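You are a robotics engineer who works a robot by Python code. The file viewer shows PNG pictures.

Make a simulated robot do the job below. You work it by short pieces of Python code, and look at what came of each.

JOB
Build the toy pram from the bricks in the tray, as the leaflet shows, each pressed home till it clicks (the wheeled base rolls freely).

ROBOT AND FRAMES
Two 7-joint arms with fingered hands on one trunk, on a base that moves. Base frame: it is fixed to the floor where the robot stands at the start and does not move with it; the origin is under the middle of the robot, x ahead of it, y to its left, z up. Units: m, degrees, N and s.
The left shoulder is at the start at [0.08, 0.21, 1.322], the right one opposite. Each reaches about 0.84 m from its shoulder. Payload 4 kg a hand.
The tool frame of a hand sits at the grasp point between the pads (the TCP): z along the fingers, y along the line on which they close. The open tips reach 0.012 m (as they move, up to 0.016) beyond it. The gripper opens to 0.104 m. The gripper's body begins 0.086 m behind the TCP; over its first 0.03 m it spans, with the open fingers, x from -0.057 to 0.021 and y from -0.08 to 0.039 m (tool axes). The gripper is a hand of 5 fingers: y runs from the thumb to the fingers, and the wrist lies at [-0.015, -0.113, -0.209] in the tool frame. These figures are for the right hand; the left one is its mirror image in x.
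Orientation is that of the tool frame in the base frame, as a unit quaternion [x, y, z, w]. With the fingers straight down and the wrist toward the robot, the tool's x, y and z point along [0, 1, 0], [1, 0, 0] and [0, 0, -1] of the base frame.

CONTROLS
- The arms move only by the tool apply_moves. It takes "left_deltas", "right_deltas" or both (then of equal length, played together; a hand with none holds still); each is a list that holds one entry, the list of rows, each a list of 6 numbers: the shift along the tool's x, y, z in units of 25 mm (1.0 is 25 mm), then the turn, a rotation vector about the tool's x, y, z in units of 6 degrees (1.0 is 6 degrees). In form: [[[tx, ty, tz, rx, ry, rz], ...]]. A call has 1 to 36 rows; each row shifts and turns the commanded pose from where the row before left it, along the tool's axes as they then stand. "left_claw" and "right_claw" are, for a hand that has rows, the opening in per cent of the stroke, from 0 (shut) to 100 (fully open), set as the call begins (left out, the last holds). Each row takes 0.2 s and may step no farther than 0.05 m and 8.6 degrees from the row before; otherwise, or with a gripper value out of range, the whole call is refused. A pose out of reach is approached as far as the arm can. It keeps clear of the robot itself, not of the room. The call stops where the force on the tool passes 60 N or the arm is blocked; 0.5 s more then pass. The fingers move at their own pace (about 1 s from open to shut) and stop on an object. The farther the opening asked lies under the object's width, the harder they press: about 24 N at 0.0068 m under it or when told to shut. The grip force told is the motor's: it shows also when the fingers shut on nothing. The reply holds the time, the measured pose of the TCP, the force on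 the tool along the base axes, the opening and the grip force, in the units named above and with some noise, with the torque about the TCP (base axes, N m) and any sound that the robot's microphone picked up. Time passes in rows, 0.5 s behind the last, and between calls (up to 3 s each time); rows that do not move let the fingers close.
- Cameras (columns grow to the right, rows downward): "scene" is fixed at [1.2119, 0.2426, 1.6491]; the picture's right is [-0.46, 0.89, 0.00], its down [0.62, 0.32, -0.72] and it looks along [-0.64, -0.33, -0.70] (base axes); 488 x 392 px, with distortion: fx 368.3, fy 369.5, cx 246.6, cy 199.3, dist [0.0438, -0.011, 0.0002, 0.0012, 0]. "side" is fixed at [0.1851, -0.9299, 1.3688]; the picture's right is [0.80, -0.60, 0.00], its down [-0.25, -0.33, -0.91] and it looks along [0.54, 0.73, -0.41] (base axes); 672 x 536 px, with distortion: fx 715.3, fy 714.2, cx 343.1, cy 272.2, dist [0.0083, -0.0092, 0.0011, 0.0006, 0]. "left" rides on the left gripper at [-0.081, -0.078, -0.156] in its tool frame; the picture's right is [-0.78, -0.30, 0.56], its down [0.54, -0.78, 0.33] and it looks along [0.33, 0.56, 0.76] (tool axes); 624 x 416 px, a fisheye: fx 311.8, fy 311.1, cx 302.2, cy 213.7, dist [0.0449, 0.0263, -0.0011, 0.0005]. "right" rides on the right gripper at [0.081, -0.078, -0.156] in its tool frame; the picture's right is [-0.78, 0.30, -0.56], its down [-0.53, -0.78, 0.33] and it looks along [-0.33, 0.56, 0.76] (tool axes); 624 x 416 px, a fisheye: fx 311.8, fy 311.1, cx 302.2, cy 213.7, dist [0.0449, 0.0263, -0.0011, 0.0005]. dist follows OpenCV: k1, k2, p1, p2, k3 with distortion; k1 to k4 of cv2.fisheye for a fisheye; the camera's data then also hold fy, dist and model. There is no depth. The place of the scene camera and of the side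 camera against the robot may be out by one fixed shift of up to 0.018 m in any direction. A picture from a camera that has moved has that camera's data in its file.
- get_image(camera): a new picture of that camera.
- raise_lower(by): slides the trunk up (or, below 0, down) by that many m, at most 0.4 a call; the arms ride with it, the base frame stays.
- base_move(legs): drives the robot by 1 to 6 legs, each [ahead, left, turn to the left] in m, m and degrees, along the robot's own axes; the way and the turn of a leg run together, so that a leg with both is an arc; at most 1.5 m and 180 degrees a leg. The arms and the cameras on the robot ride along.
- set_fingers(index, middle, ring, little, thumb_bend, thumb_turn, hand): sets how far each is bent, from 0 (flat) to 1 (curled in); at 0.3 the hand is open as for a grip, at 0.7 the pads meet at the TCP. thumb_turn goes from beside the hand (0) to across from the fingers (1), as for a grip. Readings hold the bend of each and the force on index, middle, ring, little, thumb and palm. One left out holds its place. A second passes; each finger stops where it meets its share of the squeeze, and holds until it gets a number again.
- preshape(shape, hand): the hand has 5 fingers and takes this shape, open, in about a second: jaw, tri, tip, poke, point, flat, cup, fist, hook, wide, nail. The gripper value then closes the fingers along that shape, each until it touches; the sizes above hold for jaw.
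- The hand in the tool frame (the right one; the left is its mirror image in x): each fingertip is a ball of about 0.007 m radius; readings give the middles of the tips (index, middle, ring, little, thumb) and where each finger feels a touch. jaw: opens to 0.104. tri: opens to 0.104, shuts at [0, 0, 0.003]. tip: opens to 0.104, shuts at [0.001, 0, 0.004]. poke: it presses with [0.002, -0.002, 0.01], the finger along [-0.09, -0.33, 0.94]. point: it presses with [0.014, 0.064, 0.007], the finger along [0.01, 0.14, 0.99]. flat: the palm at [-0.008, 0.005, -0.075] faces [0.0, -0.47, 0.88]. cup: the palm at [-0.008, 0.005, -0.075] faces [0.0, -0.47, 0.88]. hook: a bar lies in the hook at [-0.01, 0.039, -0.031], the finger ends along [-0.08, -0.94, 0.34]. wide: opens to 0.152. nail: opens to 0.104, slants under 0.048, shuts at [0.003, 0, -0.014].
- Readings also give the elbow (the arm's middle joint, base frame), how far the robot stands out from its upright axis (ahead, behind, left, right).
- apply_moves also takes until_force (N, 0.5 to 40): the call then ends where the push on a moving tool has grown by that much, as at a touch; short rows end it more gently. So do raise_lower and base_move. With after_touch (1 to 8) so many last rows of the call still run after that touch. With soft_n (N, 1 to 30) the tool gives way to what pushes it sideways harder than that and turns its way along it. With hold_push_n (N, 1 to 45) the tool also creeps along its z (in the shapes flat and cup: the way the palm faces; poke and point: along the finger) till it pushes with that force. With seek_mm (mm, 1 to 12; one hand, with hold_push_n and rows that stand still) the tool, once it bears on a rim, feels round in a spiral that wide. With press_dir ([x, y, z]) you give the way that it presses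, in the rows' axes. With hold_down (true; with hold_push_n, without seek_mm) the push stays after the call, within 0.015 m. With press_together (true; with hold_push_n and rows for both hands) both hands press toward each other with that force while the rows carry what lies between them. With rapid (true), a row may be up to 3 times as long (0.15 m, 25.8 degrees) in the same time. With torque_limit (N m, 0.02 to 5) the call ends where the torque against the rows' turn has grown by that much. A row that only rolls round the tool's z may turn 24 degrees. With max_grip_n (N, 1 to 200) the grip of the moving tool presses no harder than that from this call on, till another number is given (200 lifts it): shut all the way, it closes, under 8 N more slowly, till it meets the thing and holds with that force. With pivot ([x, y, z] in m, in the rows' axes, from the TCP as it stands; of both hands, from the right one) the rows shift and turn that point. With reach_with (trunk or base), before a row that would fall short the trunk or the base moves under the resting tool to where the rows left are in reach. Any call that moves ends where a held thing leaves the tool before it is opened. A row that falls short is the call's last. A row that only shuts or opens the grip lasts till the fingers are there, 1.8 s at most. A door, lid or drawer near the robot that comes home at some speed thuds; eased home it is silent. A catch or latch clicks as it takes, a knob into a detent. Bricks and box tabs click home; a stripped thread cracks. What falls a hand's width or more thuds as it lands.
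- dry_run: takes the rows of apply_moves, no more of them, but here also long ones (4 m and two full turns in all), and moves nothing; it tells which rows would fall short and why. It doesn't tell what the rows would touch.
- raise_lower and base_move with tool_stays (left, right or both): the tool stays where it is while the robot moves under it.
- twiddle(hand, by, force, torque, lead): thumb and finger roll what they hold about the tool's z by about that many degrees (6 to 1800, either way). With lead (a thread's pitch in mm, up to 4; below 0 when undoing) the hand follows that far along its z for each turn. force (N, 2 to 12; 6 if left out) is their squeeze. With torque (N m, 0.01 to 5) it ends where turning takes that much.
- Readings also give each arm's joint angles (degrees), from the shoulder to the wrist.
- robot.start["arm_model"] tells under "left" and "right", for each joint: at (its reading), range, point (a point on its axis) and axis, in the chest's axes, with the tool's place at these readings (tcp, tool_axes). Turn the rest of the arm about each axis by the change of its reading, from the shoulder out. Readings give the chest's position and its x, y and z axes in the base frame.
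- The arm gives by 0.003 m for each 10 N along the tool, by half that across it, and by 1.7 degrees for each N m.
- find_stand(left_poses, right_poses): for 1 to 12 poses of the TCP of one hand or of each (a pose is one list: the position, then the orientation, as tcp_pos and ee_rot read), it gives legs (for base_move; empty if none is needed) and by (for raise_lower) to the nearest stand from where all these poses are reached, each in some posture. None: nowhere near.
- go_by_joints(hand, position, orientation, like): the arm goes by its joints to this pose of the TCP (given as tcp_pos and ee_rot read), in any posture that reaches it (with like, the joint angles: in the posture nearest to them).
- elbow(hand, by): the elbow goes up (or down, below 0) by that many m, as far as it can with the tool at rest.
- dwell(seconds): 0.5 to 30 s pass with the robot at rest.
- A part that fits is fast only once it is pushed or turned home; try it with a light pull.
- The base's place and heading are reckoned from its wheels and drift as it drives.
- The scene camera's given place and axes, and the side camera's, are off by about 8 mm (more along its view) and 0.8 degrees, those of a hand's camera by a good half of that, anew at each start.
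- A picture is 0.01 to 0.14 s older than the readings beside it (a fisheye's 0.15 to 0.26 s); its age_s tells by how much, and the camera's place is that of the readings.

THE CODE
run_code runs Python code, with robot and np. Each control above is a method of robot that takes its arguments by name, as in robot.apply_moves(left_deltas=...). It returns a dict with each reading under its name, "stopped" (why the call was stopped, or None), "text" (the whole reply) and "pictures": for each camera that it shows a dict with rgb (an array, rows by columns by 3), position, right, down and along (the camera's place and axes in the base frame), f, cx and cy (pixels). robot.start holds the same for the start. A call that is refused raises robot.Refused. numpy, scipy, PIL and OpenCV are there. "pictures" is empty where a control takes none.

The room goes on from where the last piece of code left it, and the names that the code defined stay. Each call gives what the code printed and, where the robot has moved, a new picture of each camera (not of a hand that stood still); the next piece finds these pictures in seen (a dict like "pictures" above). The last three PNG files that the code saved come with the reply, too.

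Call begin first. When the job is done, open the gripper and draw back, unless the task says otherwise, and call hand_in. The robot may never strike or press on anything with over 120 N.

Request:
begin()

```text
The code runs in /workdir/runs/start0.
clock: 0.0
left_tcp_pos: [0.5433, 0.1762, 1.1889]
left_ee_rot: [0.707, 0.707, -0.001, 0.0]
left_ft_force: [-0.4, 0.6, -0.6]
left_moment: [-0.03, 0.01, 0.01]
left_width: 0.1037
left_grasp_force: 0.1
left_shape: jaw
left_bend: [0.3, 0.3, 0.3, 0.3, 0.3, 0.97]
left_finger forces: [0.1, 0.1, 0.1, 0.1, 0.0, 0.0]
left_fingertips: [[-0.0059, 0.0577, 0.0027], [0.0107, 0.0592, 0.0048], [0.0281, 0.0603, -0.0006], [0.0431, 0.057, -0.0188], [0.0003, -0.0583, 0.0022]]
left_joint angles: [-5.0, 52.9, 2.4, 99.8, -4.1, -115.5, -0.1]
left_elbow: [0.3042, 0.1898, 1.1233]
right_tcp_pos: [0.4733, -0.2406, 1.1506]
right_ee_rot: [0.707, 0.707, 0.0, -0.001]
right_ft_force: [0.3, 0.8, -0.1]
right_moment: [0.01, 0.03, -0.01]
right_width: 0.1035
right_grasp_force: 0.0
right_shape: jaw
right_bend: [0.3, 0.3, 0.3, 0.3, 0.3, 0.97]
right_finger forces: [0.0, 0.0, 0.0, 0.0, 0.0, 0.1]
right_fingertips: [[0.0059, 0.058, 0.0029], [-0.0116, 0.0588, 0.0036], [-0.0276, 0.0591, -0.0005], [-0.0433, 0.0567, -0.0192], [0.0003, -0.0591, 0.0024]]
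right_joint angles: [35.1, 44.6, -30.4, 116.6, 26.4, -114.4, 15.0]
right_elbow: [0.2365, -0.3334, 1.0963]
trunk travel left (down, up): [-0.697, 0.143]
robot x, y, heading: [-0.0022, 0.0003, 0.2]
stands out: [0.62, 0.27, 0.279, 0.398]
chest position: [0.0041, 0.0002, 1.3218]
chest axes: [[1.0, 0.0, -0.0028], [0.0, 1.0, 0.0004], [0.0028, -0.0004, 1.0]]
at 0 s; pictures: scene, right, left, side
```

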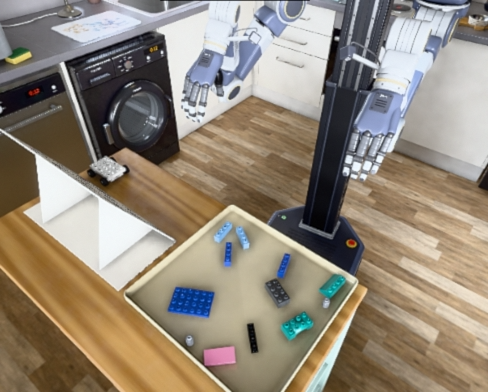

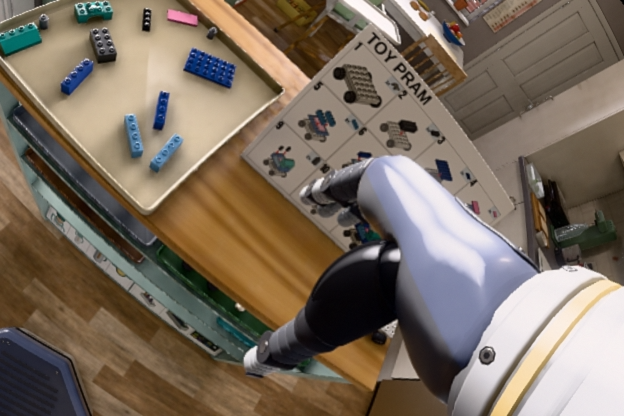

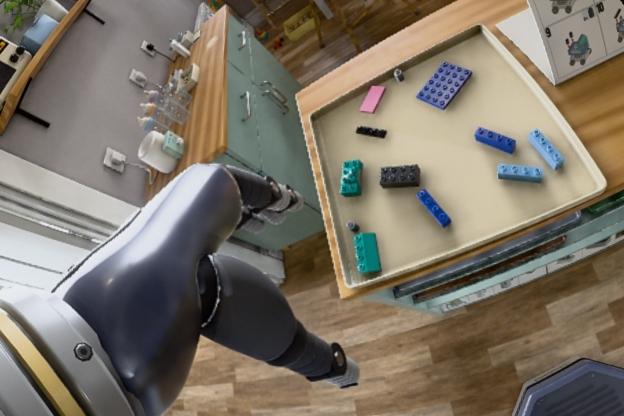

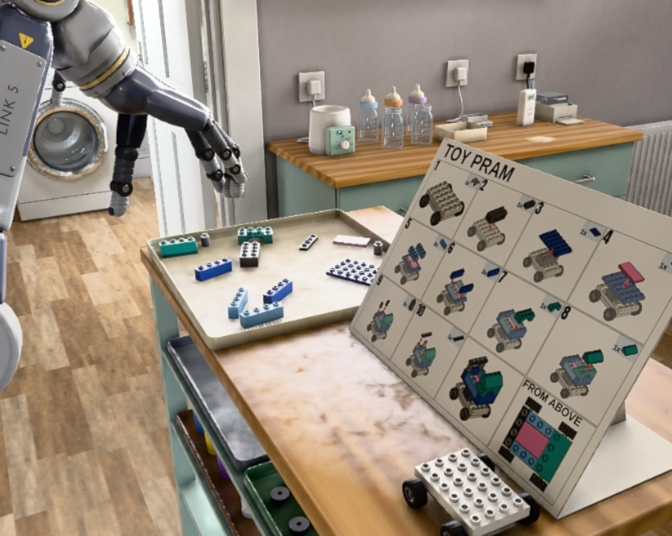

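```python
import cv2, os, time
from PIL import Image
print(robot.start.keys())
print(robot.start['arm_model'])
for k,v in robot.start['pictures'].items():
    print(k, {kk:(vv if kk!='rgb' else vv.shape) for kk,vv in v.items()})
def save(name,rgb,s=1,box=None):
    im=rgb
    if box is not None:
        x0,y0,x1,y1=box
        im=im[y0:y1,x0:x1]
    if s!=1: im=cv2.resize(im,None,fx=s,fy=s,interpolation=cv2.INTER_CUBIC)
    Image.fromarray(im).save(name)
save('a.png',robot.start['pictures']['side']['rgb'],3,(340,130,672,536))
print(os.getcwd())
```

```text
dict_keys(['stopped', 'text', 'clock', 'left_tcp_pos', 'left_ee_rot', 'left_ft_force', 'left_moment', 'left_width', 'left_grasp_force', 'left_shape', 'left_bend', 'left_finger forces', 'left_fingertips', 'left_joint angles', 'left_elbow', 'right_tcp_pos', 'right_ee_rot', 'right_ft_force', 'right_moment', 'right_width', 'right_grasp_force', 'right_shape', 'right_bend', 'right_finger forces', 'right_fingertips', 'right_joint angles', 'right_elbow', 'trunk travel left (down, up)', 'robot x, y, heading', 'stands out', 'chest position', 'chest axes', 'pictures', 'arm_model'])
{'left': {'at': [-5.03, 52.9, 2.45, 99.79, -4.1, -115.51, -0.12], 'range': [[-107.0, 107.0], [-66.0, 124.0], [-147.0, 147.0], [2.0, 147.0], [-164.0, 164.0], [-115.0, 115.0], [-172.0, 172.0]], 'point': [[0.0762, 0.2106, 0.0702], [0.0763, 0.2106, 0.0002], [0.148, 0.2043, -0.0539], [0.3032, 0.1897, -0.196], [0.3294, 0.1913, -0.1016], [0.4227, 0.1918, 0.0798], [0.4651, 0.1918, 0.0241]], 'axis': [[-0.0028, 0.0004, 1.0], [-0.0876, -0.9962, 0.0002], [-0.7962, 0.0701, 0.601], [-0.062, -0.9975, 0.0343], [-0.4577, -0.0022, -0.8891], [0.0015, -1.0, 0.0016], [-0.6053, 0.0004, 0.796]], 'slides': [False, False, False, False, False, False, False], 'tcp': [0.5371, 0.1767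, -0.1289], 'tool_axes': [[0.0001, 1.0, -0.0004], [1.0, -0.0001, 0.0044], [0.0044, -0.0004, -1.0]]}, 'right': {'at': [35.09, 44.63, -30.42, 116.55, 26.4, -114.38, 15.02], 'range': [[-107.0, 107.0], [-66.0, 124.0], [-147.0, 147.0], [2.0, 147.0], [-164.0, 164.0], [-115.0, 115.0], [-172.0, 172.0]], 'point': [[0.0762, -0.2094, 0.0704], [0.0763, -0.2094, 0.0004], [0.1283, -0.2458, -0.0635], [0.2336, -0.3319, -0.2247], [0.2594, -0.3026, -0.1348], [0.3512, -0.2545, 0.0409], [0.3936, -0.2545, -0.0148]], 'axis': [[0.0028, -0.0004, -1.0], [-0.5749, -0.8182, -0.0012], [0.5768, -0.4042, -0.7099], [-0.2019, -0.9126, 0.3556], [0.4502, 0.236, 0.8612], [0.206, -0.9659, 0.157], [0.6055, -0.0002, -0.7959]], 'slides': [False, False, False, False, False, False, False], 'tcp': [0.4657, -0.2395, -0.1678], 'tool_axes': [[0.0003, 1.0, -0.0001], [1.0, -0.0003, 0.0046], [0.0046, -0.0001, -1.0]]}}
scene {'position': array([1.2119, 0.2426, 1.6491]), 'right': array([-0.463 ,  0.8863,  0.    ]), 'down': array([ 0.6163,  0.322 , -0.7187]), 'along': array([-0.637 , -0.3328, -0.6953]), 'f': 368.3, 'cx': 246.6, 'cy': 199.3, 'fy': 369.5, 'dist': array([ 0.0438, -0.011 ,  0.0002,  0.0012,  0.    ]), 'model': 'radial', 'age_s': 0.075, 'rgb': (392, 488, 3)}
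right {'position': array([ 0.3933, -0.159 ,  1.3074]), 'right': array([ 0.2952, -0.777 ,  0.5561]), 'down': array([-0.7773, -0.5337, -0.333 ]), 'along': array([ 0.5555, -0.3339, -0.7615]), 'f': 311.8, 'cx': 302.2, 'cy': 213.7, 'fy': 311.1, 'dist': array([ 0.0449,  0.0263, -0.0011,  0.0005]), 'model': 'fisheye', 'age_s': 0.243, 'rgb': (416, 624, 3)}
left {'position': array([0.4661, 0.0946, 1.3444]), 'right': array([-0.2986, -0.7752, -0.5566]), 'down': array([-0.7772,  0.536 , -0.3297]), 'along': array([ 0.5539,  0.3342, -0.7625]), 'f': 311.8, 'cx': 302.2, 'cy': 213.7, 'fy': 311.1, 'dist': array([ 0.0449,  0.0263, -0.0011,  0.0005]), 'model': 'fisheye', 'age_s': 0.215, 'rgb': (416, 624, 3)}
side {'position': array([ 0.1851, -0.9299,  1.3688]), 'right': array([ 0.8036, -0.5952,  0.    ]), 'down': array([-0.2458, -0.3319, -0.9107]), 'along': array([ 0.542 ,  0.7319, -0.413 ]), 'f': 715.3, 'cx': 343.1, 'cy': 272.2, 'fy': 714.2, 'dist': array([ 0.0083, -0.0092,  0.0011,  0.0006,  0.    ]), 'model': 'radial', 'age_s': 0.04, 'rgb': (536, 672, 3)}
/workdir/runs/start0
at 0 s; pictures: a.png
```

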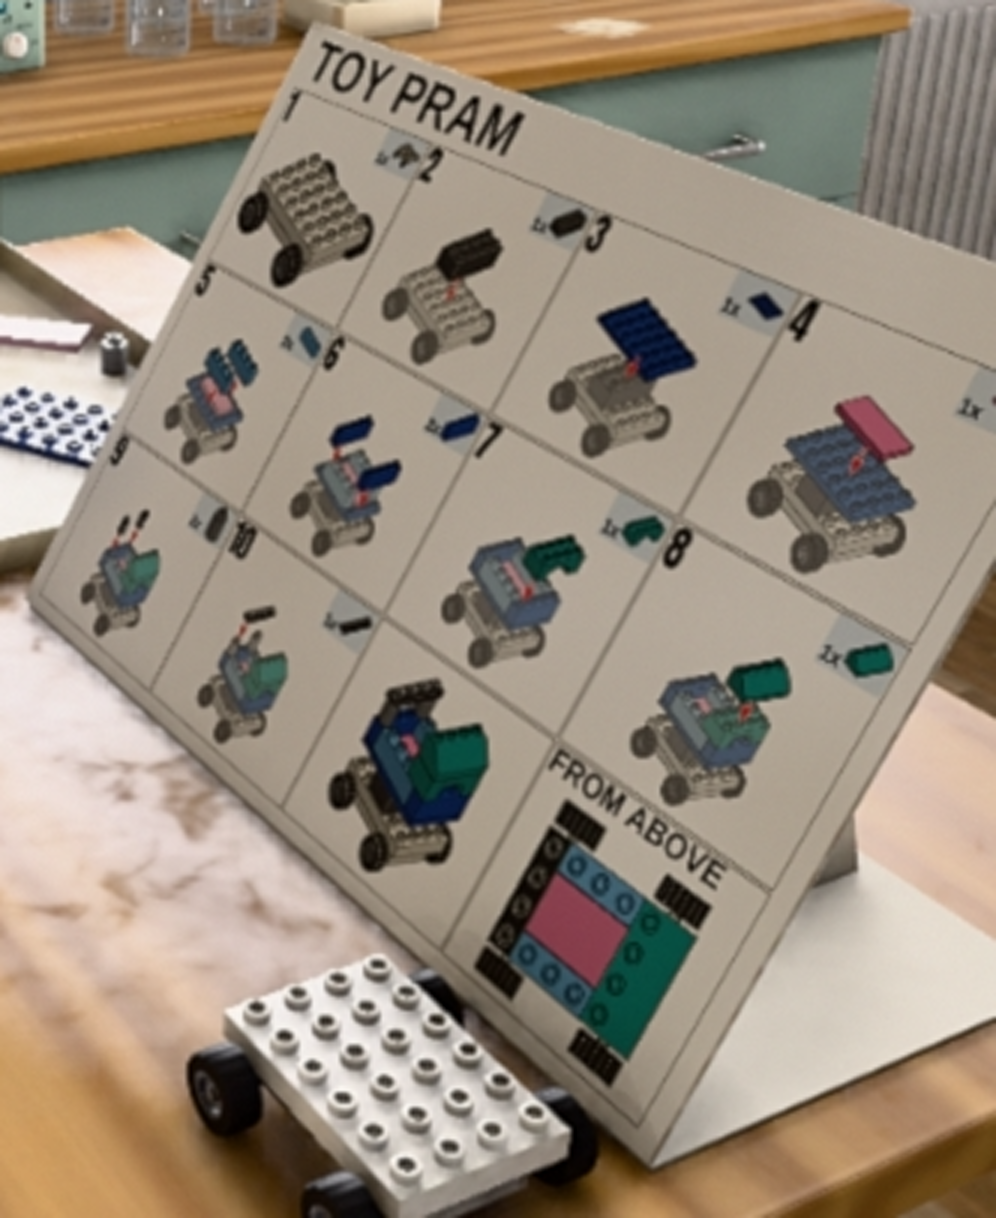

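```python
lib = r'''
import numpy as np, cv2, time
from PIL import Image
from scipy.spatial.transform import Rotation as Rot
np.set_printoptions(precision=4, suppress=True, linewidth=160)
def save(name,rgb,s=1,box=None):
    im=rgb
    if box is not None:
        x0,y0,x1,y1=box
        im=im[max(0,y0):y1,max(0,x0):x1]
    if s!=1: im=cv2.resize(im,None,fx=s,fy=s,interpolation=cv2.INTER_CUBIC)
    Image.fromarray(np.ascontiguousarray(im)).save(name)
def camK(c): return np.array([[c['f'],0,c['cx']],[0,c['fy'],c['cy']],[0,0,1.]])
def camR(c): return np.array([c['right'],c['down'],c['along']])  # world->cam
def rays(c,uv):
    uv=np.array(uv,float).reshape(-1,1,2)
    if c['model']=='fisheye':
        n=cv2.fisheye.undistortPoints(uv,camK(c),np.array(c['dist'],float))
    else:
        n=cv2.undistortPoints(uv,camK(c),np.array(c['dist'],float))
    n=n.reshape(-1,2)
    d=np.c_[n,np.ones(len(n))]@camR(c)
    return d/np.linalg.norm(d,axis=1)[:,None]
def proj(c,P):
    P=np.array(P,float).reshape(-1,3)
    q=(P-c['position'])@camR(c).T
    if c['model']=='fisheye':
        r=np.hypot(q[:,0],q[:,1]); th=np.arctan2(r,q[:,2]); k=c['dist']
        td=th*(1+k[0]*th**2+k[1]*th**4+k[2]*th**6+k[3]*th**8)
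        s=td/np.maximum(r,1e-12)
        return np.c_[c['f']*q[:,0]*s+c['cx'],c['fy']*q[:,1]*s+c['cy']]
    x=q[:,0]/q[:,2]; y=q[:,1]/q[:,2]; k1,k2,p1,p2,k3=c['dist']; r2=x*x+y*y
    s=1+k1*r2+k2*r2*r2+k3*r2**3
    return np.c_[c['f']*(x*s+2*p1*x*y+p2*(r2+2*x*x))+c['cx'],c['fy']*(y*s+p1*(r2+2*y*y)+2*p2*x*y)+c['cy']]
def onz(c,uv,z):
    d=rays(c,uv); t=(z-c['position'][2])/d[:,2]
    return c['position']+d*t[:,None]
def tri(obs):
    A=np.zeros((3,3)); b=np.zeros(3)
    for c,uv in obs:
        d=rays(c,uv)[0]; M=np.eye(3)-np.outer(d,d); A+=M; b+=M@c['position']
    p=np.linalg.solve(A,b)
    return p,[np.round(proj(c,p)[0]-uv,1) for c,uv in obs]
def planeview(c,o,ex,ey,w,h,res):
    # picture of the plane o+u*ex+v*ey, u in 0..w (columns), v in 0..h (rows)
    u=np.arange(0,w,res); v=np.arange(0,h,res)
    U,V=np.meshgrid(u,v)
    P=np.array(o)+U[...,None]*np.array(ex)+V[...,None]*np.array(ey)
    uv=proj(c,P.reshape(-1,3)).reshape(len(v),len(u),2).astype(np.float32)
    return cv2.remap(c['rgb'],uv[...,0],uv[...,1],cv2.INTER_CUBIC)
'''
open('lib.py','w').write(lib); exec(lib)
P0=robot.start['pictures']
sc,sd,L,R=P0['scene'],P0['side'],P0['left'],P0['right']
print('tray near-right corner',tri([(sc,(232,206)),(L,(606,187)),(R,(146,213)),(sd,(213,342))]))
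print('pink',tri([(sc,(219,356)),(L,(372,99)),(R,(182,17)),(sd,(351,240))]))
print('plate',tri([(sc,(191,301)),(L,(445,85)),(R,(209,68)),(sd,(354,270))]))
print('grey',tri([(sc,(277,291)),(L,(400,175)),(R,(103,43)),(sd,(249,249))]))
print('leaf BL',tri([(sc,(175,242)),(L,(555,84)),(R,(243,156)),(sd,(350,331))]))
print('leaf TL',tri([(R,(369,24)),(sd,(445,137))]))
print('base',tri([(sc,(108,168)),(sd,(472,489))]))
save('a.png',sc['rgb'],3,(0,100,400,392))
save('b.png',L['rgb'],3,(290,0,624,320))
```

```text
tray near-right corner (array([ 0.5501, -0.1394,  0.8823]), [array([3.7, 0.2]), array([-4.5, -1. ]), array([8. , 7.4]), array([ 0.4, -3.3])])
pink (array([0.9416, 0.057 , 0.8813]), [array([8.7, 1.1]), array([ 1. , -0.8]), array([3.9, 5.8]), array([ 3.1, -5. ])])
plate (array([ 0.8605, -0.0656,  0.8822]), [array([ 8.2, -0.1]), array([-0.9, -0.1]), array([4.4, 5.2]), array([ 6. , -3.6])])
grey (array([0.7491, 0.1002, 0.8918]), [array([ 7.1, -0.7]), array([-0.2, -1.7]), array([4.7, 6.9]), array([ 3.1, -3. ])])
leaf BL (array([ 0.7346, -0.2135,  0.8732]), [array([3.7, 0.6]), array([-2.2, -0. ]), array([3.2, 5.7]), array([ 3.7, -4.2])])
leaf TL (array([ 0.8855, -0.2242,  1.1345]), [array([-2.2,  2.4]), array([ 1. , -3.6])])
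base (array([ 0.6027, -0.5734,  0.8998]), [array([ 0.3, -0.1]), array([ 1. , -0.1])])
at 0 s; pictures: a.png, b.png
```

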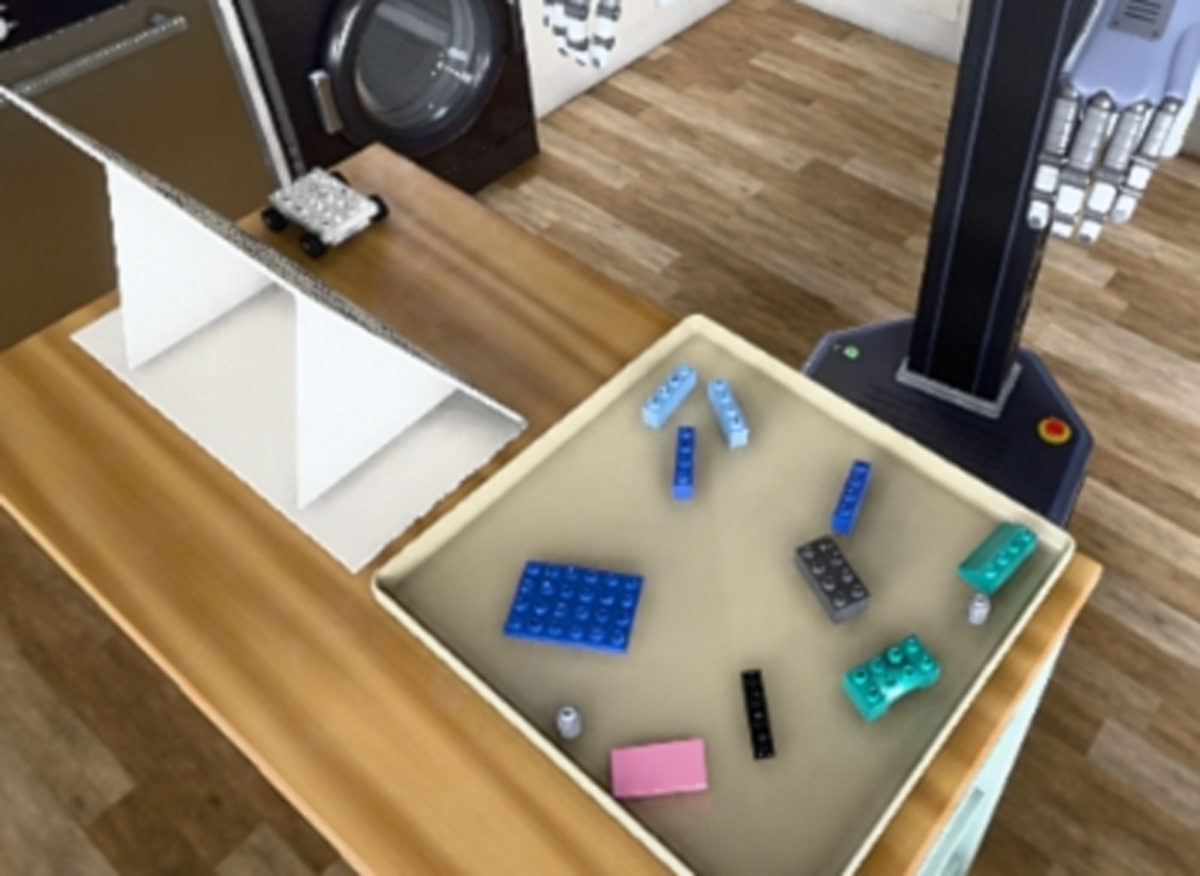

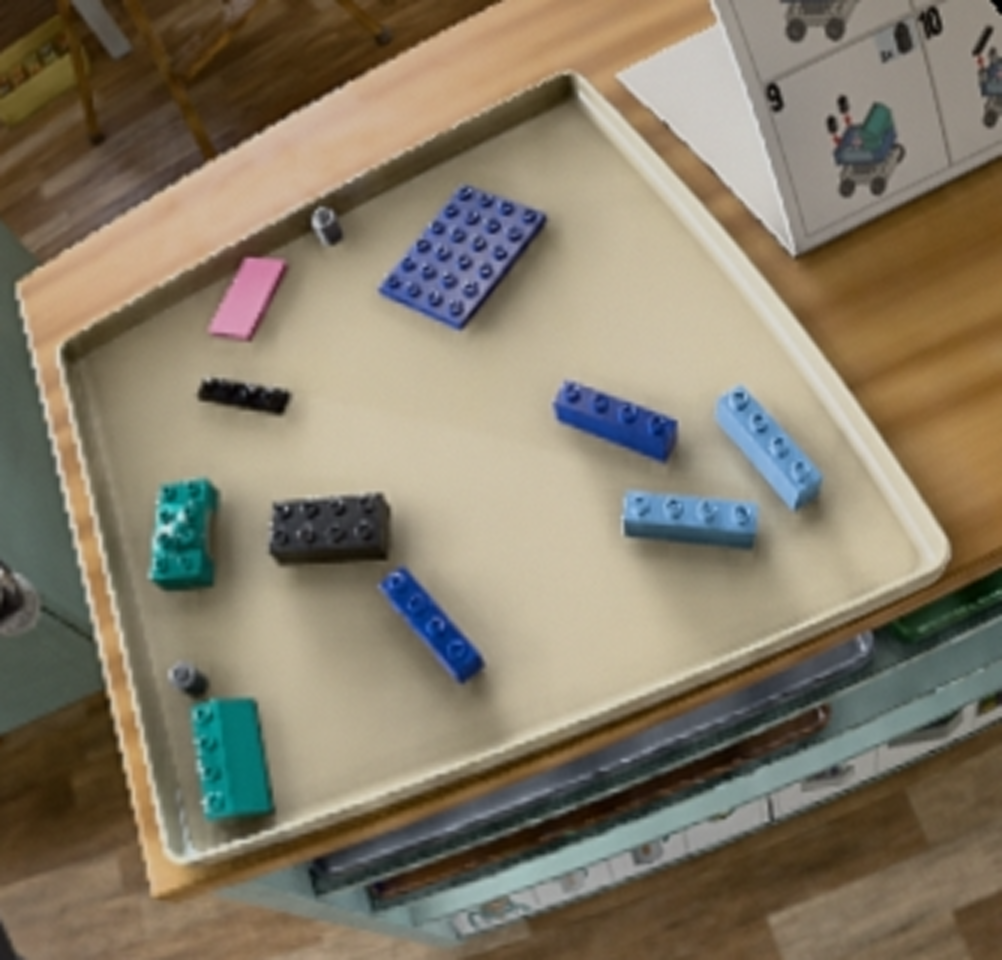

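```python
r=robot.get_image(camera='side'); print(r.keys()); print(r['text'])
print('leaf BR',tri([(sc,(24,212)),(sd,(558,518))]))
print(onz(sd,[(350,331),(558,518)],0.87), onz(R,[(243,156)],0.87), onz(L,[(555,84)],0.87))
print('table corners', onz(sc,[(126,148),(367,289)],0.87), onz(L,[(341,298),(296,95)],0.87))
rs=[robot.dwell(seconds=0.5) for i in range(5)]
for r in rs: print(r['right_tcp_pos'],r['right_ee_rot'],r['left_tcp_pos'],r['right_ft_force'],r['robot x, y, heading'],r['clock'])
print(rs[0]['text'])
```

```text
dict_keys(['stopped', 'text', 'taken', 'pictures'])
taken
leaf BR (array([ 0.783 , -0.6377,  0.8369]), [array([31.5, -0.8]), array([ 75.4, -18.3])])
[[ 0.7264 -0.2155  0.87  ]
 [ 0.6653 -0.6276  0.87  ]] [[ 0.7435 -0.2036  0.87  ]] [[ 0.7338 -0.2185  0.87  ]]
table corners [[ 0.4652 -0.6286  0.87  ]
 [ 0.6389  0.2714  0.87  ]] [[0.6197 0.2916 0.87  ]
 [1.1318 0.1994 0.87  ]]
[0.4733, -0.2406, 1.151] [0.707, 0.707, 0.001, -0.002] [0.5432, 0.1761, 1.1892] [0.1, -0.4, 0.5] [-0.0022, 0.0003, 0.2] 0.5
[0.4732, -0.2407, 1.151] [0.707, 0.707, 0.001, -0.002] [0.5433, 0.1761, 1.1893] [-0.6, 0.7, 0.4] [-0.0022, 0.0003, 0.2] 1.0
[0.4732, -0.2407, 1.1509] [0.707, 0.707, 0.001, -0.002] [0.5432, 0.1761, 1.1893] [-0.2, 0.2, 0.5] [-0.0022, 0.0003, 0.2] 1.5
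[0.4732, -0.2407, 1.1509] [0.707, 0.707, 0.001, -0.002] [0.5432, 0.1761, 1.1893] [-0.7, 0.1, -0.1] [-0.0022, 0.0003, 0.2] 2.0
[0.4732, -0.2407, 1.1509] [0.707, 0.707, 0.001, -0.002] [0.5432, 0.1761, 1.1893] [1.0, -0.2, 0.7] [-0.0022, 0.0003, 0.2] 2.5
clock: 0.5
left_tcp_pos: [0.5432, 0.1761, 1.1892]
left_ee_rot: [0.707, 0.707, 0.0, -0.001]
left_ft_force: [-0.6, -0.3, 0.4]
left_mean force: [0.17, 0.17, 0.27]
left_moment: [-0.01, 0.01, 0.01]
left_width: 0.1037
left_grasp_force: 0.2
left_shape: jaw
left_bend: [0.3, 0.3, 0.3, 0.3, 0.3, 0.97]
left_finger forces: [0.0, 0.0, 0.1, 0.0, 0.0, 0.0]
left_fingertips: [[-0.0059, 0.0577, 0.0027], [0.0107, 0.0592, 0.0048], [0.0281, 0.0603, -0.0006], [0.0431, 0.057, -0.0188], [0.0003, -0.0583, 0.0022]]
left_joint angles: [-5.0, 53.0, 2.4, 99.7, -4.1, -115.6, -0.1]
left_elbow: [0.3071, 0.1883, 1.1253]
right_tcp_pos: [0.4733, -0.2406, 1.151]
right_ee_rot: [0.707, 0.707, 0.001, -0.002]
right_ft_force: [0.1, -0.4, 0.5]
right_mean force: [0.4, -0.26, -0.49]
right_moment: [-0.02, -0.02, -0.01]
right_width: 0.1035
right_grasp_force: 0.1
right_shape: jaw
right_bend: [0.3, 0.3, 0.3, 0.3, 0.3, 0.97]
right_finger forces: [0.0, 0.0, 0.0, 0.0, 0.0, 0.1]
right_fingertips: [[0.0059, 0.058, 0.0029], [-0.0116, 0.0588, 0.0036], [-0.0276, 0.0591, -0.0005], [-0.0433, 0.0567, -0.0192], [0.0003, -0.0591, 0.0024]]
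right_joint angles: [35.1, 44.7, -30.4, 116.5, 26.5, -114.5, 15.1]
right_elbow: [0.2372, -0.3338, 1.0966]
trunk travel left (down, up): [-0.697, 0.143]
robot x, y, heading: [-0.0022, 0.0003, 0.2]
stands out: [0.62, 0.27, 0.279, 0.398]
chest position: [0.004, 0.0002, 1.3218]
chest axes: [[1.0, 0.0, -0.0028], [0.0, 1.0, 0.0004], [0.0028, -0.0004, 1.0]]
at 3 s; pictures: scene, side
```

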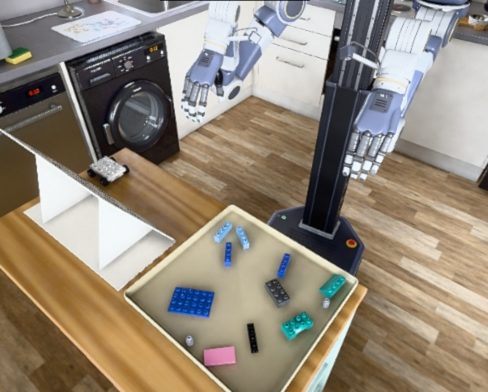

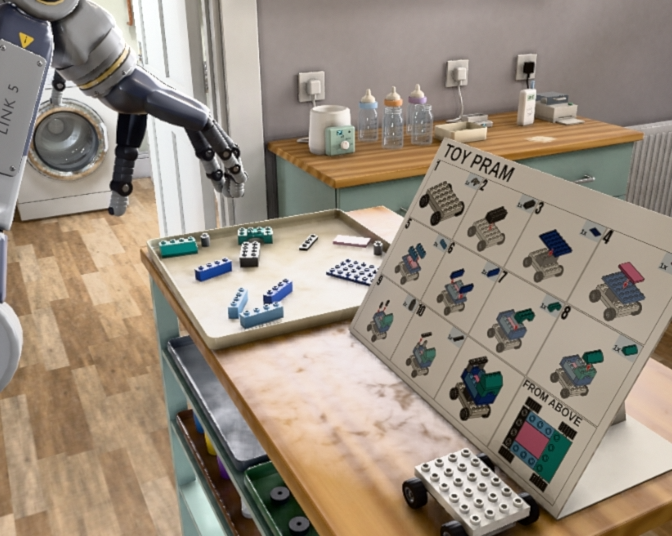

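```python
lib2 = r'''
S={'r':None}
CMD={}
def upd(r):
    S['r']=r; return r
def meas(h,r=None):
    r=r or S['r']
    return np.array(r[h+'_tcp_pos'],float), Rot.from_quat(r[h+'_ee_rot']).as_matrix()
RD=np.array([[0,1,0],[1,0,0],[0,0,-1.]])
def Rz(a): return Rot.from_euler('z',a,degrees=True).as_matrix()
def Ry(a): return Rot.from_euler('y',a,degrees=True).as_matrix()
def Rx(a): return Rot.from_euler('x',a,degrees=True).as_matrix()
def down(yaw=0,pitch=0,roll=0):
    # yaw about base z; pitch>0 swings fingers forward (toward tool +y); roll about tool y
    return Rz(yaw)@Ry(-pitch)@Rx(roll)@RD
def mkrows(p0,R0,p1,R1,step=0.025,astep=5.0,n=None):
    rv=Rot.from_matrix(R0.T@R1).as_rotvec()
    if n is None:
        n=max(1,int(np.ceil(np.linalg.norm(p1-p0)/step-1e-9)),int(np.ceil(np.degrees(np.linalg.norm(rv))/astep-1e-9)))
    rows=[]; Rp=R0
    for i in range(1,n+1):
        d=Rp.T@(p1-p0)/n
        rows.append([float(v) for v in list(d/0.025)+list(np.degrees(rv/n)/6)])
        Rp=R0@Rot.from_rotvec(rv*i/n).as_matrix()
    return rows
def brief(h,r=None):
    r=r or S['r']
    p,R=meas(h,r)
    yaw=np.degrees(np.arctan2(R[1,1],R[0,1]))
    s=f"{h[0]} p={p} yaw={yaw:.1f} z={R[:,2].round(3)} F={r[h+'_ft_force']} M={r[h+'_moment']} w={r[h+'_width']} g={r[h+'_grasp_force']} ff={r[h+'_finger forces']}"
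    if r.get('stopped'): s+=' STOP:'+str(r['stopped'])
    known=('clock','left_','right_','trunk travel','robot x','stands out','chest ')
    ex=[l for l in r['text'].split('\n') if not l.startswith(known)]
    if ex: s+=' | '+' / '.join(ex)
    print(s)
def dry(h,p,R):
    p0,R0=meas(h)
    rows=mkrows(p0,R0,np.array(p,float),R,0.045,8)
    return robot.dry_run(**{h+'_deltas':[rows]})['text']
'''
open('lib2.py','w').write(lib2); exec(lib2)
upd(rs[-1]); brief('right')
print(dry('right',[0.60,-0.36,1.05],down(0,10)))
print(dry('right',[0.64,-0.36,0.98],down(0,10)))
print(dry('right',[0.60,-0.57,0.90],down(0,0)))
```

```text
r p=[ 0.4732 -0.2407  1.1509] yaw=0.0 z=[-0.001  0.004 -1.   ] F=[1.0, -0.2, 0.7] M=[-0.02, 0.0, 0.0] w=0.1035 g=0.0 ff=[0.0, 0.1, 0.0, 0.1, 0.0, 0.1]
every row is in reach
right fingertips at the last pose, as now bent (base frame): [[0.655, -0.354, 1.059], [0.656, -0.371, 1.058], [0.656, -0.388, 1.062], [0.65, -0.403, 1.08], [0.54, -0.36, 1.039]]
every row is in reach
right fingertips at the last pose, as now bent (base frame): [[0.695, -0.354, 0.989], [0.696, -0.371, 0.988], [0.696, -0.388, 0.992], [0.69, -0.403, 1.01], [0.58, -0.36, 0.969]]
every row is in reach
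right fingertips at the last pose, as now bent (base frame): [[0.656, -0.564, 0.899], [0.657, -0.581, 0.898], [0.657, -0.598, 0.902], [0.655, -0.613, 0.921], [0.539, -0.57, 0.9]]
at 3 s; pictures: scene, side
```

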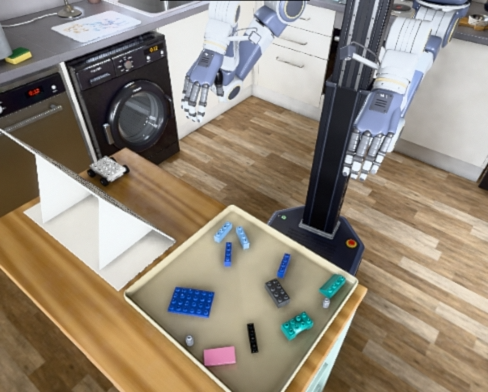

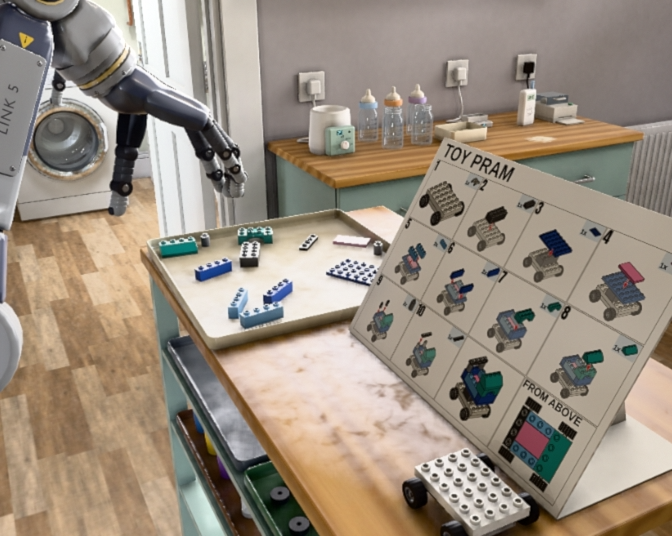

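```python
lib3 = r'''
def move(h,p=None,R=None,step=0.025,astep=5.0,hold=0,claw=None,quiet=False,**kw):
    p0,R0=meas(h)
    p=p0 if p is None else np.array(p,float); R=R0 if R is None else R
    rows=mkrows(p0,R0,p,R,step,astep)+[[0.]*6]*hold
    while rows:
        a={h+'_deltas':[rows[:36]]}; rows=rows[36:]
        if claw is not None: a[h+'_claw']=claw
        r=upd(robot.apply_moves(**a,**kw))
        if r['stopped']: break
    if not quiet or r['stopped']: brief(h)
    return r
def rel(h,d=(0,0,0),rot=None,n=None,step=0.025,hold=0,claw=None,quiet=False,**kw):
    # shift by d in base axes, turn by rot (rotvec, degrees, base axes), relative to the commanded pose
    p0,R0=meas(h)
    R1=R0 if rot is None else Rot.from_rotvec(np.radians(rot)).as_matrix()@R0
    rows=mkrows(p0,R0,p0+np.array(d,float),R1,step,5.0,n)+[[0.]*6]*hold
    a={h+'_deltas':[rows]}
    if claw is not None: a[h+'_claw']=claw
    r=upd(robot.apply_moves(**a,**kw))
    if not quiet or r['stopped']: brief(h)
    return r
SHOTS={'left':[],'right':[]}
def shot(cam,n=1,tag=''):
    if cam in SHOTS: upd(robot.dwell(seconds=0.5))
    cs=[robot.get_image(camera=cam)['pictures'][cam] for i in range(n)]
    c=dict(cs[-1])
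    if n>1:
        c['rgb']=np.clip(np.mean([x['rgb'].astype(np.float32) for x in cs],0)+0.5,0,255).astype(np.uint8)
        for k in ('position','right','down','along'): c[k]=np.mean([x[k] for x in cs],0)
    c['tag']=tag; c['cam']=cam
    if cam in SHOTS:
        c['tp'],c['tR']=meas(cam); c['joints']=S['r'][cam+'_joint angles']; SHOTS[cam].append(c)
    return c
'''
open('lib3.py','w').write(lib3); exec(lib3)
move('right',[0.56,-0.36,1.05],down(-5,10))
c1=shot('right',4,'leaf')
save('a.png',c1['rgb'],2)
print(c1['position'],c1['tp'])
```

```text
r p=[ 0.5578 -0.3584  1.0513] yaw=-4.7 z=[ 0.17  -0.02  -0.985] F=[-0.2, -0.7, 0.1] M=[0.02, 0.05, 0.02] w=0.1036 g=0.0 ff=[0.0, 0.0, 0.0, 0.0, 0.1, 0.1] | right joints allow a turn about the tool's z of: [190.0, -170.0]
[ 0.463  -0.2692  1.1917] [ 0.5579 -0.3584  1.0513]
at 6 s; pictures: scene, right, side, a.png
```

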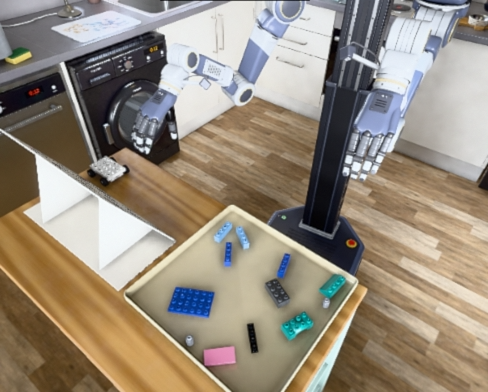

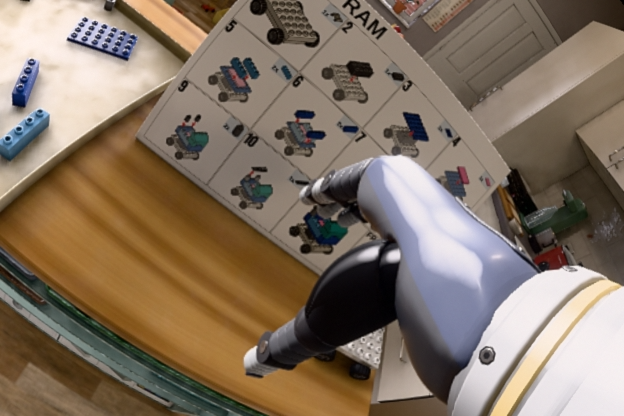

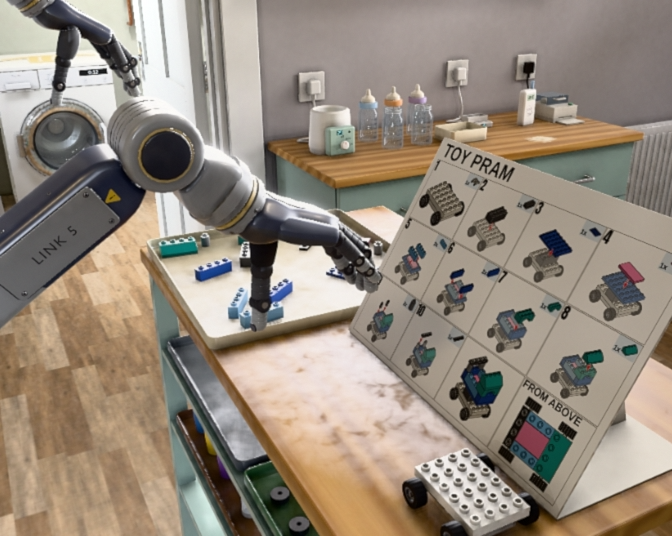

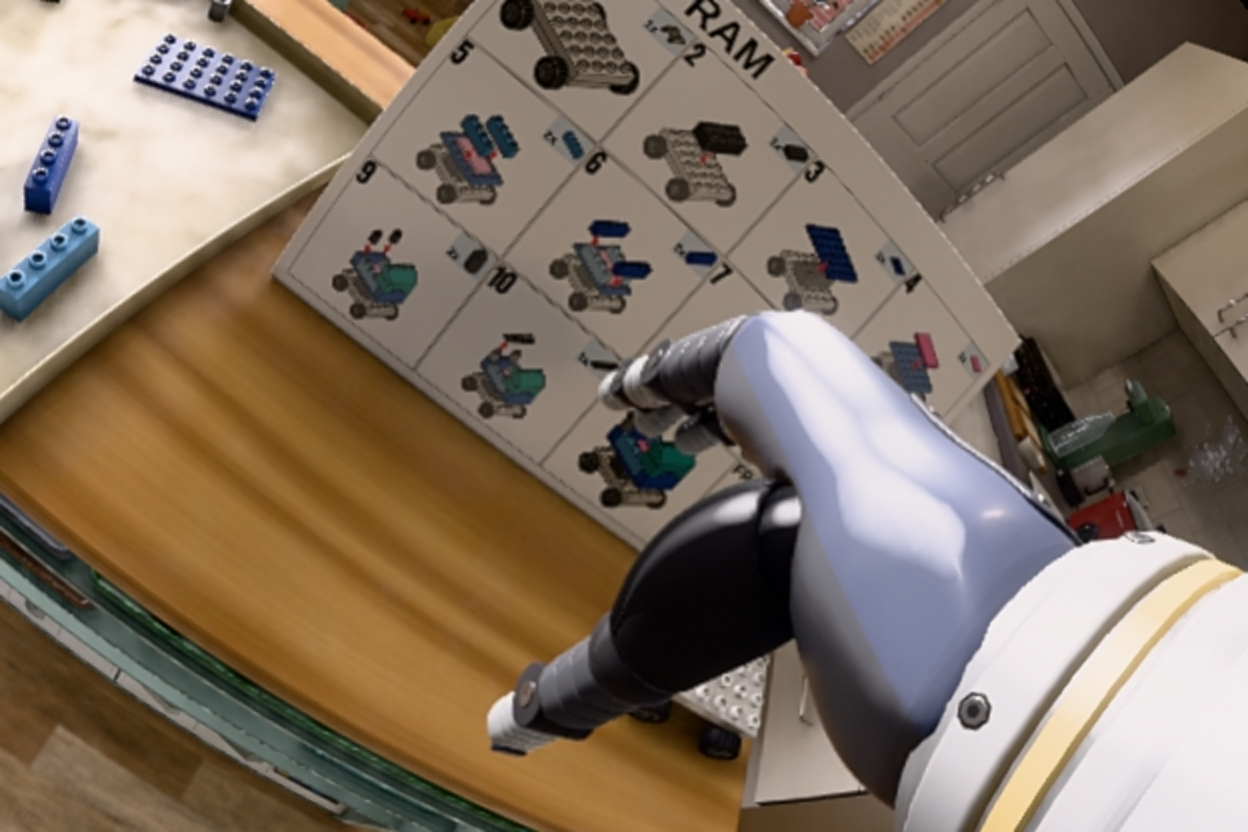

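```python
R0c=P0['right']
BL,e=tri([(c1,(136.5,138)),(R0c,(243,156))]); print(BL,e)
TR,e=tri([(c1,(509,169)),(R0c,(515,208))]); print(TR,e)
print(tri([(c1,(509,169)),(R0c,(515,208)),(sc,(0,130))]))
ey_t=np.array([np.sin(np.radians(9.0)),np.cos(np.radians(9.0)),0]); ex_t=np.array([ey_t[1],-ey_t[0],0])
up=ex_t*np.sin(np.radians(30))+np.array([0,0,np.cos(np.radians(30))])
BL=np.array([0.735,-0.212,0.87])
print(BL+0.297*up, BL+0.297*up-0.42*ey_t)
im=planeview(c1,BL+0.32*up+0.02*ey_t,-ey_t,-up,0.46,0.34,0.0004)
save('a.png',im)
im=planeview(shot('side',6),BL+0.32*up+0.02*ey_t,-ey_t,-up,0.46,0.34,0.0004)
save('b.png',im)
```

```text
[ 0.7268 -0.2015  0.8898] [array([ 0.3, -0.4]), array([-0.3,  0.2])]
[ 0.7989 -0.6251  1.147 ] [array([1.7, 1.4]), array([-1. , -1.4])]
(array([ 0.8102, -0.6371,  1.1436]), [array([0.6, 2.1]), array([-0.8, -1.8]), array([-0.1, -0.6])])
[ 0.8817 -0.2352  1.1272] [ 0.816  -0.6501  1.1272]
at 6 s; pictures: a.png, b.png
```

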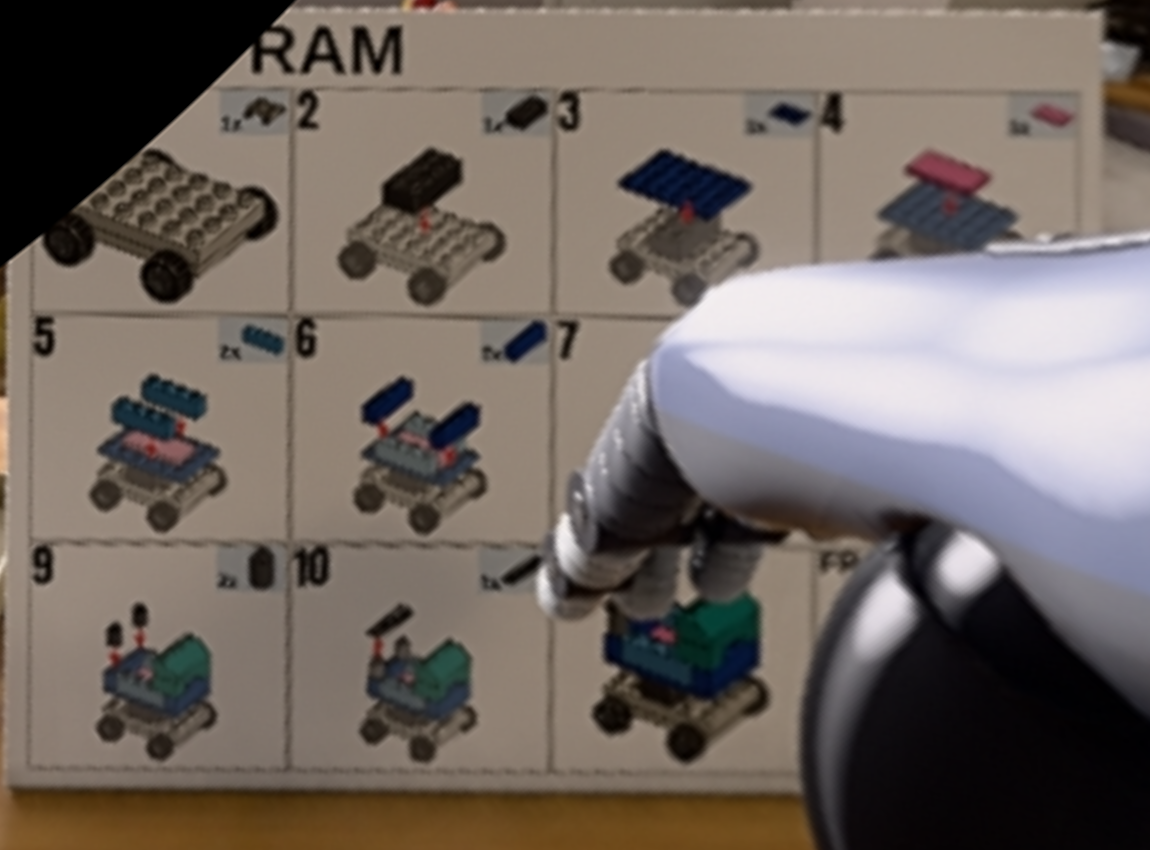

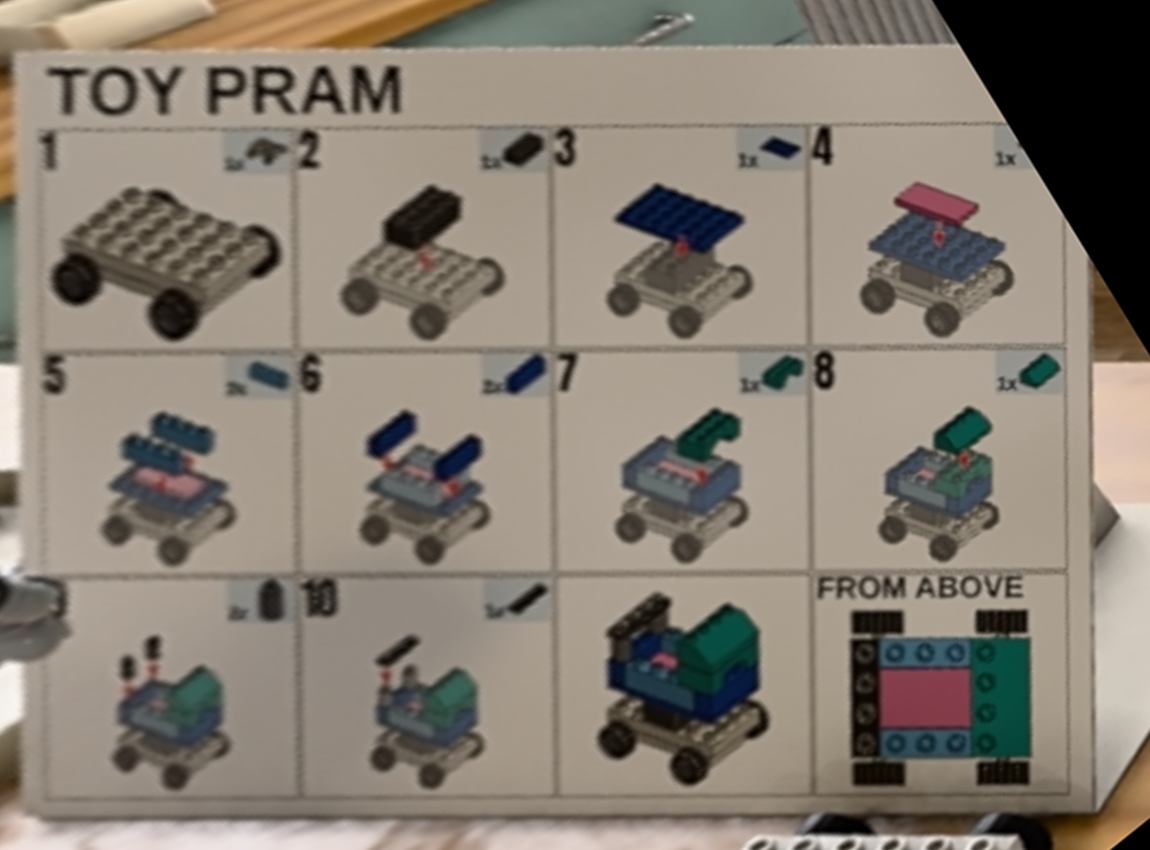

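```python
def camtool(h):
    c=P0[h]; p,R=meas(h,robot.start)
    return R.T@(c['position']-p), (camR(c)@R)  # rows: right/down/along in tool axes
print(camtool('right'),camtool('left'))
def virtcam(h,p,R):
    t,Q=camtool(h); c=dict(P0[h]); c['position']=np.array(p)+R@t
    W=Q@R.T; c['right'],c['down'],c['along']=W; return c
def tcp_for_view(h,T,uv,dist,R):
    c=virtcam(h,np.zeros(3),R); d=rays(c,uv)[0]
    return np.array(T)-d*dist-c['position']
nL=-ex_t*np.cos(np.radians(30))+np.array([0,0,0.5])
def leafpt(u,v): # picture px in rectified view
    return BL+0.32*up+0.02*ey_t-ey_t*u*0.0004-up*v*0.0004
def boxpts(lo,hi): return np.array([[x,y,z] for x in (lo[0],hi[0]) for y in (lo[1],hi[1]) for z in (lo[2],hi[2])])
fist=boxpts([-0.058,-0.052,-0.129],[0.028,0.041,-0.012])
plans={}
for nm,(u,v),pitch in [('2-3',(550,230),-5),('5-6',(300,470),0),('7-8',(800,470),0),('9-10',(330,680),15),('fin',(780,680),15)]:
    Rr=down(-9,pitch)
    p=tcp_for_view('right',leafpt(u,v),(290,95),0.205,Rr)
    pts=p+fist@Rr.T
    print(nm,p,'clear leaf',((pts-BL)@nL).min(),'table',pts[:,2].min()-0.87, dry('right',p,Rr).split('\n')[0])
    plans[nm]=(p,Rr)
```

```text
(array([ 0.0818, -0.0802, -0.1566]), array([[-0.7762,  0.2944, -0.5576],
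       [-0.5342, -0.7768,  0.3333],
       [-0.335 ,  0.5566,  0.7602]])) (array([-0.0818, -0.0774, -0.1553]), array([[-0.7744, -0.2978,  0.5581],
       [ 0.5365, -0.7767,  0.33  ],
       [ 0.3353,  0.555 ,  0.7612]]))
2-3 [ 0.7224 -0.4779  1.0419] clear leaf 0.028633928895507976 table 0.1803119254200073 right hand would fall short: row 5 (row 5: joint 4 at its end (1 is at the shoulder); short by 0.009 m and 1.0 degrees; no clear posture reaches the last pose from here; it does with the base 0.1 m ahead and 0.0 to the left; it does with the tool turned by [-5.0, -30.0, 0.0] degrees about the base axes; with reach_with the robot looks for a place from which the rows are in reach)
5-6 [ 0.6931 -0.372   0.9515] clear leaf 0.025358989673366333 table 0.09349446457661659 every row is in reach
7-8 [ 0.6619 -0.5696  0.9515] clear leaf 0.02535898967336626 table 0.09349446457661659 right hand would fall short: row 6 (row 6: joint 4 at its end (1 is at the shoulder); short by 0.009 m and 0.0 degrees; the last pose is in reach with the trunk moved by -0.05 m; with reach_with the robot looks for a place from which the rows are in reach)
9-10 [ 0.6609 -0.3791  0.8586] clear leaf 0.01448302898484551 table -0.013302385026303876 every row is in reach
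fin [ 0.6328 -0.5569  0.8586] clear leaf 0.0144830289848454 table -0.013302385026303876 every row is in reach
at 6 s; pictures: scene, side
```

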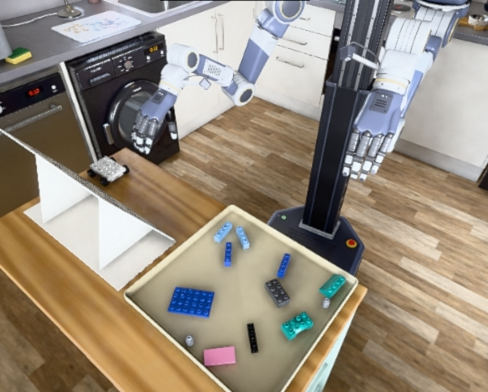

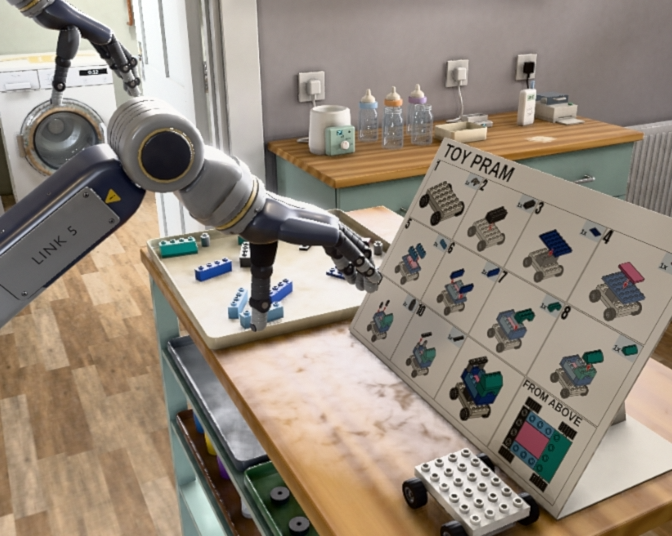

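```python
upd(robot.preshape(shape='fist',hand='right'))
LV={}
for nm,(u,v),pitch,uv in [('2-3',(550,230),6,(290,100)),('7-8',(760,470),8,(280,110))]:
    Rr=down(-9,pitch)
    p=tcp_for_view('right',leafpt(u,v),uv,0.228,Rr)
    pts=p+fist@Rr.T
    t=dry('right',p,Rr).split('\n')[0]
    print(nm,p,'clear leaf',((pts-BL)@nL).min(),'table',pts[:,2].min()-0.87,t)
    if t.startswith('every') and ((pts-BL)@nL).min()>0.03:
        move('right',p,Rr,step=0.015)
        c=shot('right',6,'leaf'); LV[nm]=c
        o=leafpt(u-330,v-150)
        save(f'l{nm}.png',planeview(c,o,-ey_t,-up,0.26,0.125,0.0002))
```

```text
2-3 [ 0.7117 -0.472   1.0404] clear leaf 0.04381200500864374 table 0.17691122563354778 every row is in reach
r p=[ 0.7115 -0.4739  1.0398] yaw=-8.9 z=[ 0.108 -0.013 -0.994] F=[-0.7, 0.1, 0.0] M=[0.0, -0.01, 0.0] w=0.0 g=0.0 ff=[0.0, 0.1, 0.0, 0.0, 0.0, 0.0] | right joints allow a turn about the tool's z of: [70.0, -20.0]
7-8 [ 0.657  -0.5496  0.9626] clear leaf 0.042357320093773604 table 0.09720795967473705 every row is in reach
r p=[ 0.6564 -0.5482  0.9631] yaw=-9.4 z=[ 0.136 -0.021 -0.991] F=[0.3, 0.3, -1.4] M=[0.02, 0.02, 0.05] w=0.0 g=0.0 ff=[0.1, 0.0, 0.0, 0.0, 0.0, 0.0] | right joints allow a turn about the tool's z of: [80.0, -20.0]
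at 14 s; pictures: scene, right, side, l2-3.png, l7-8.png
```

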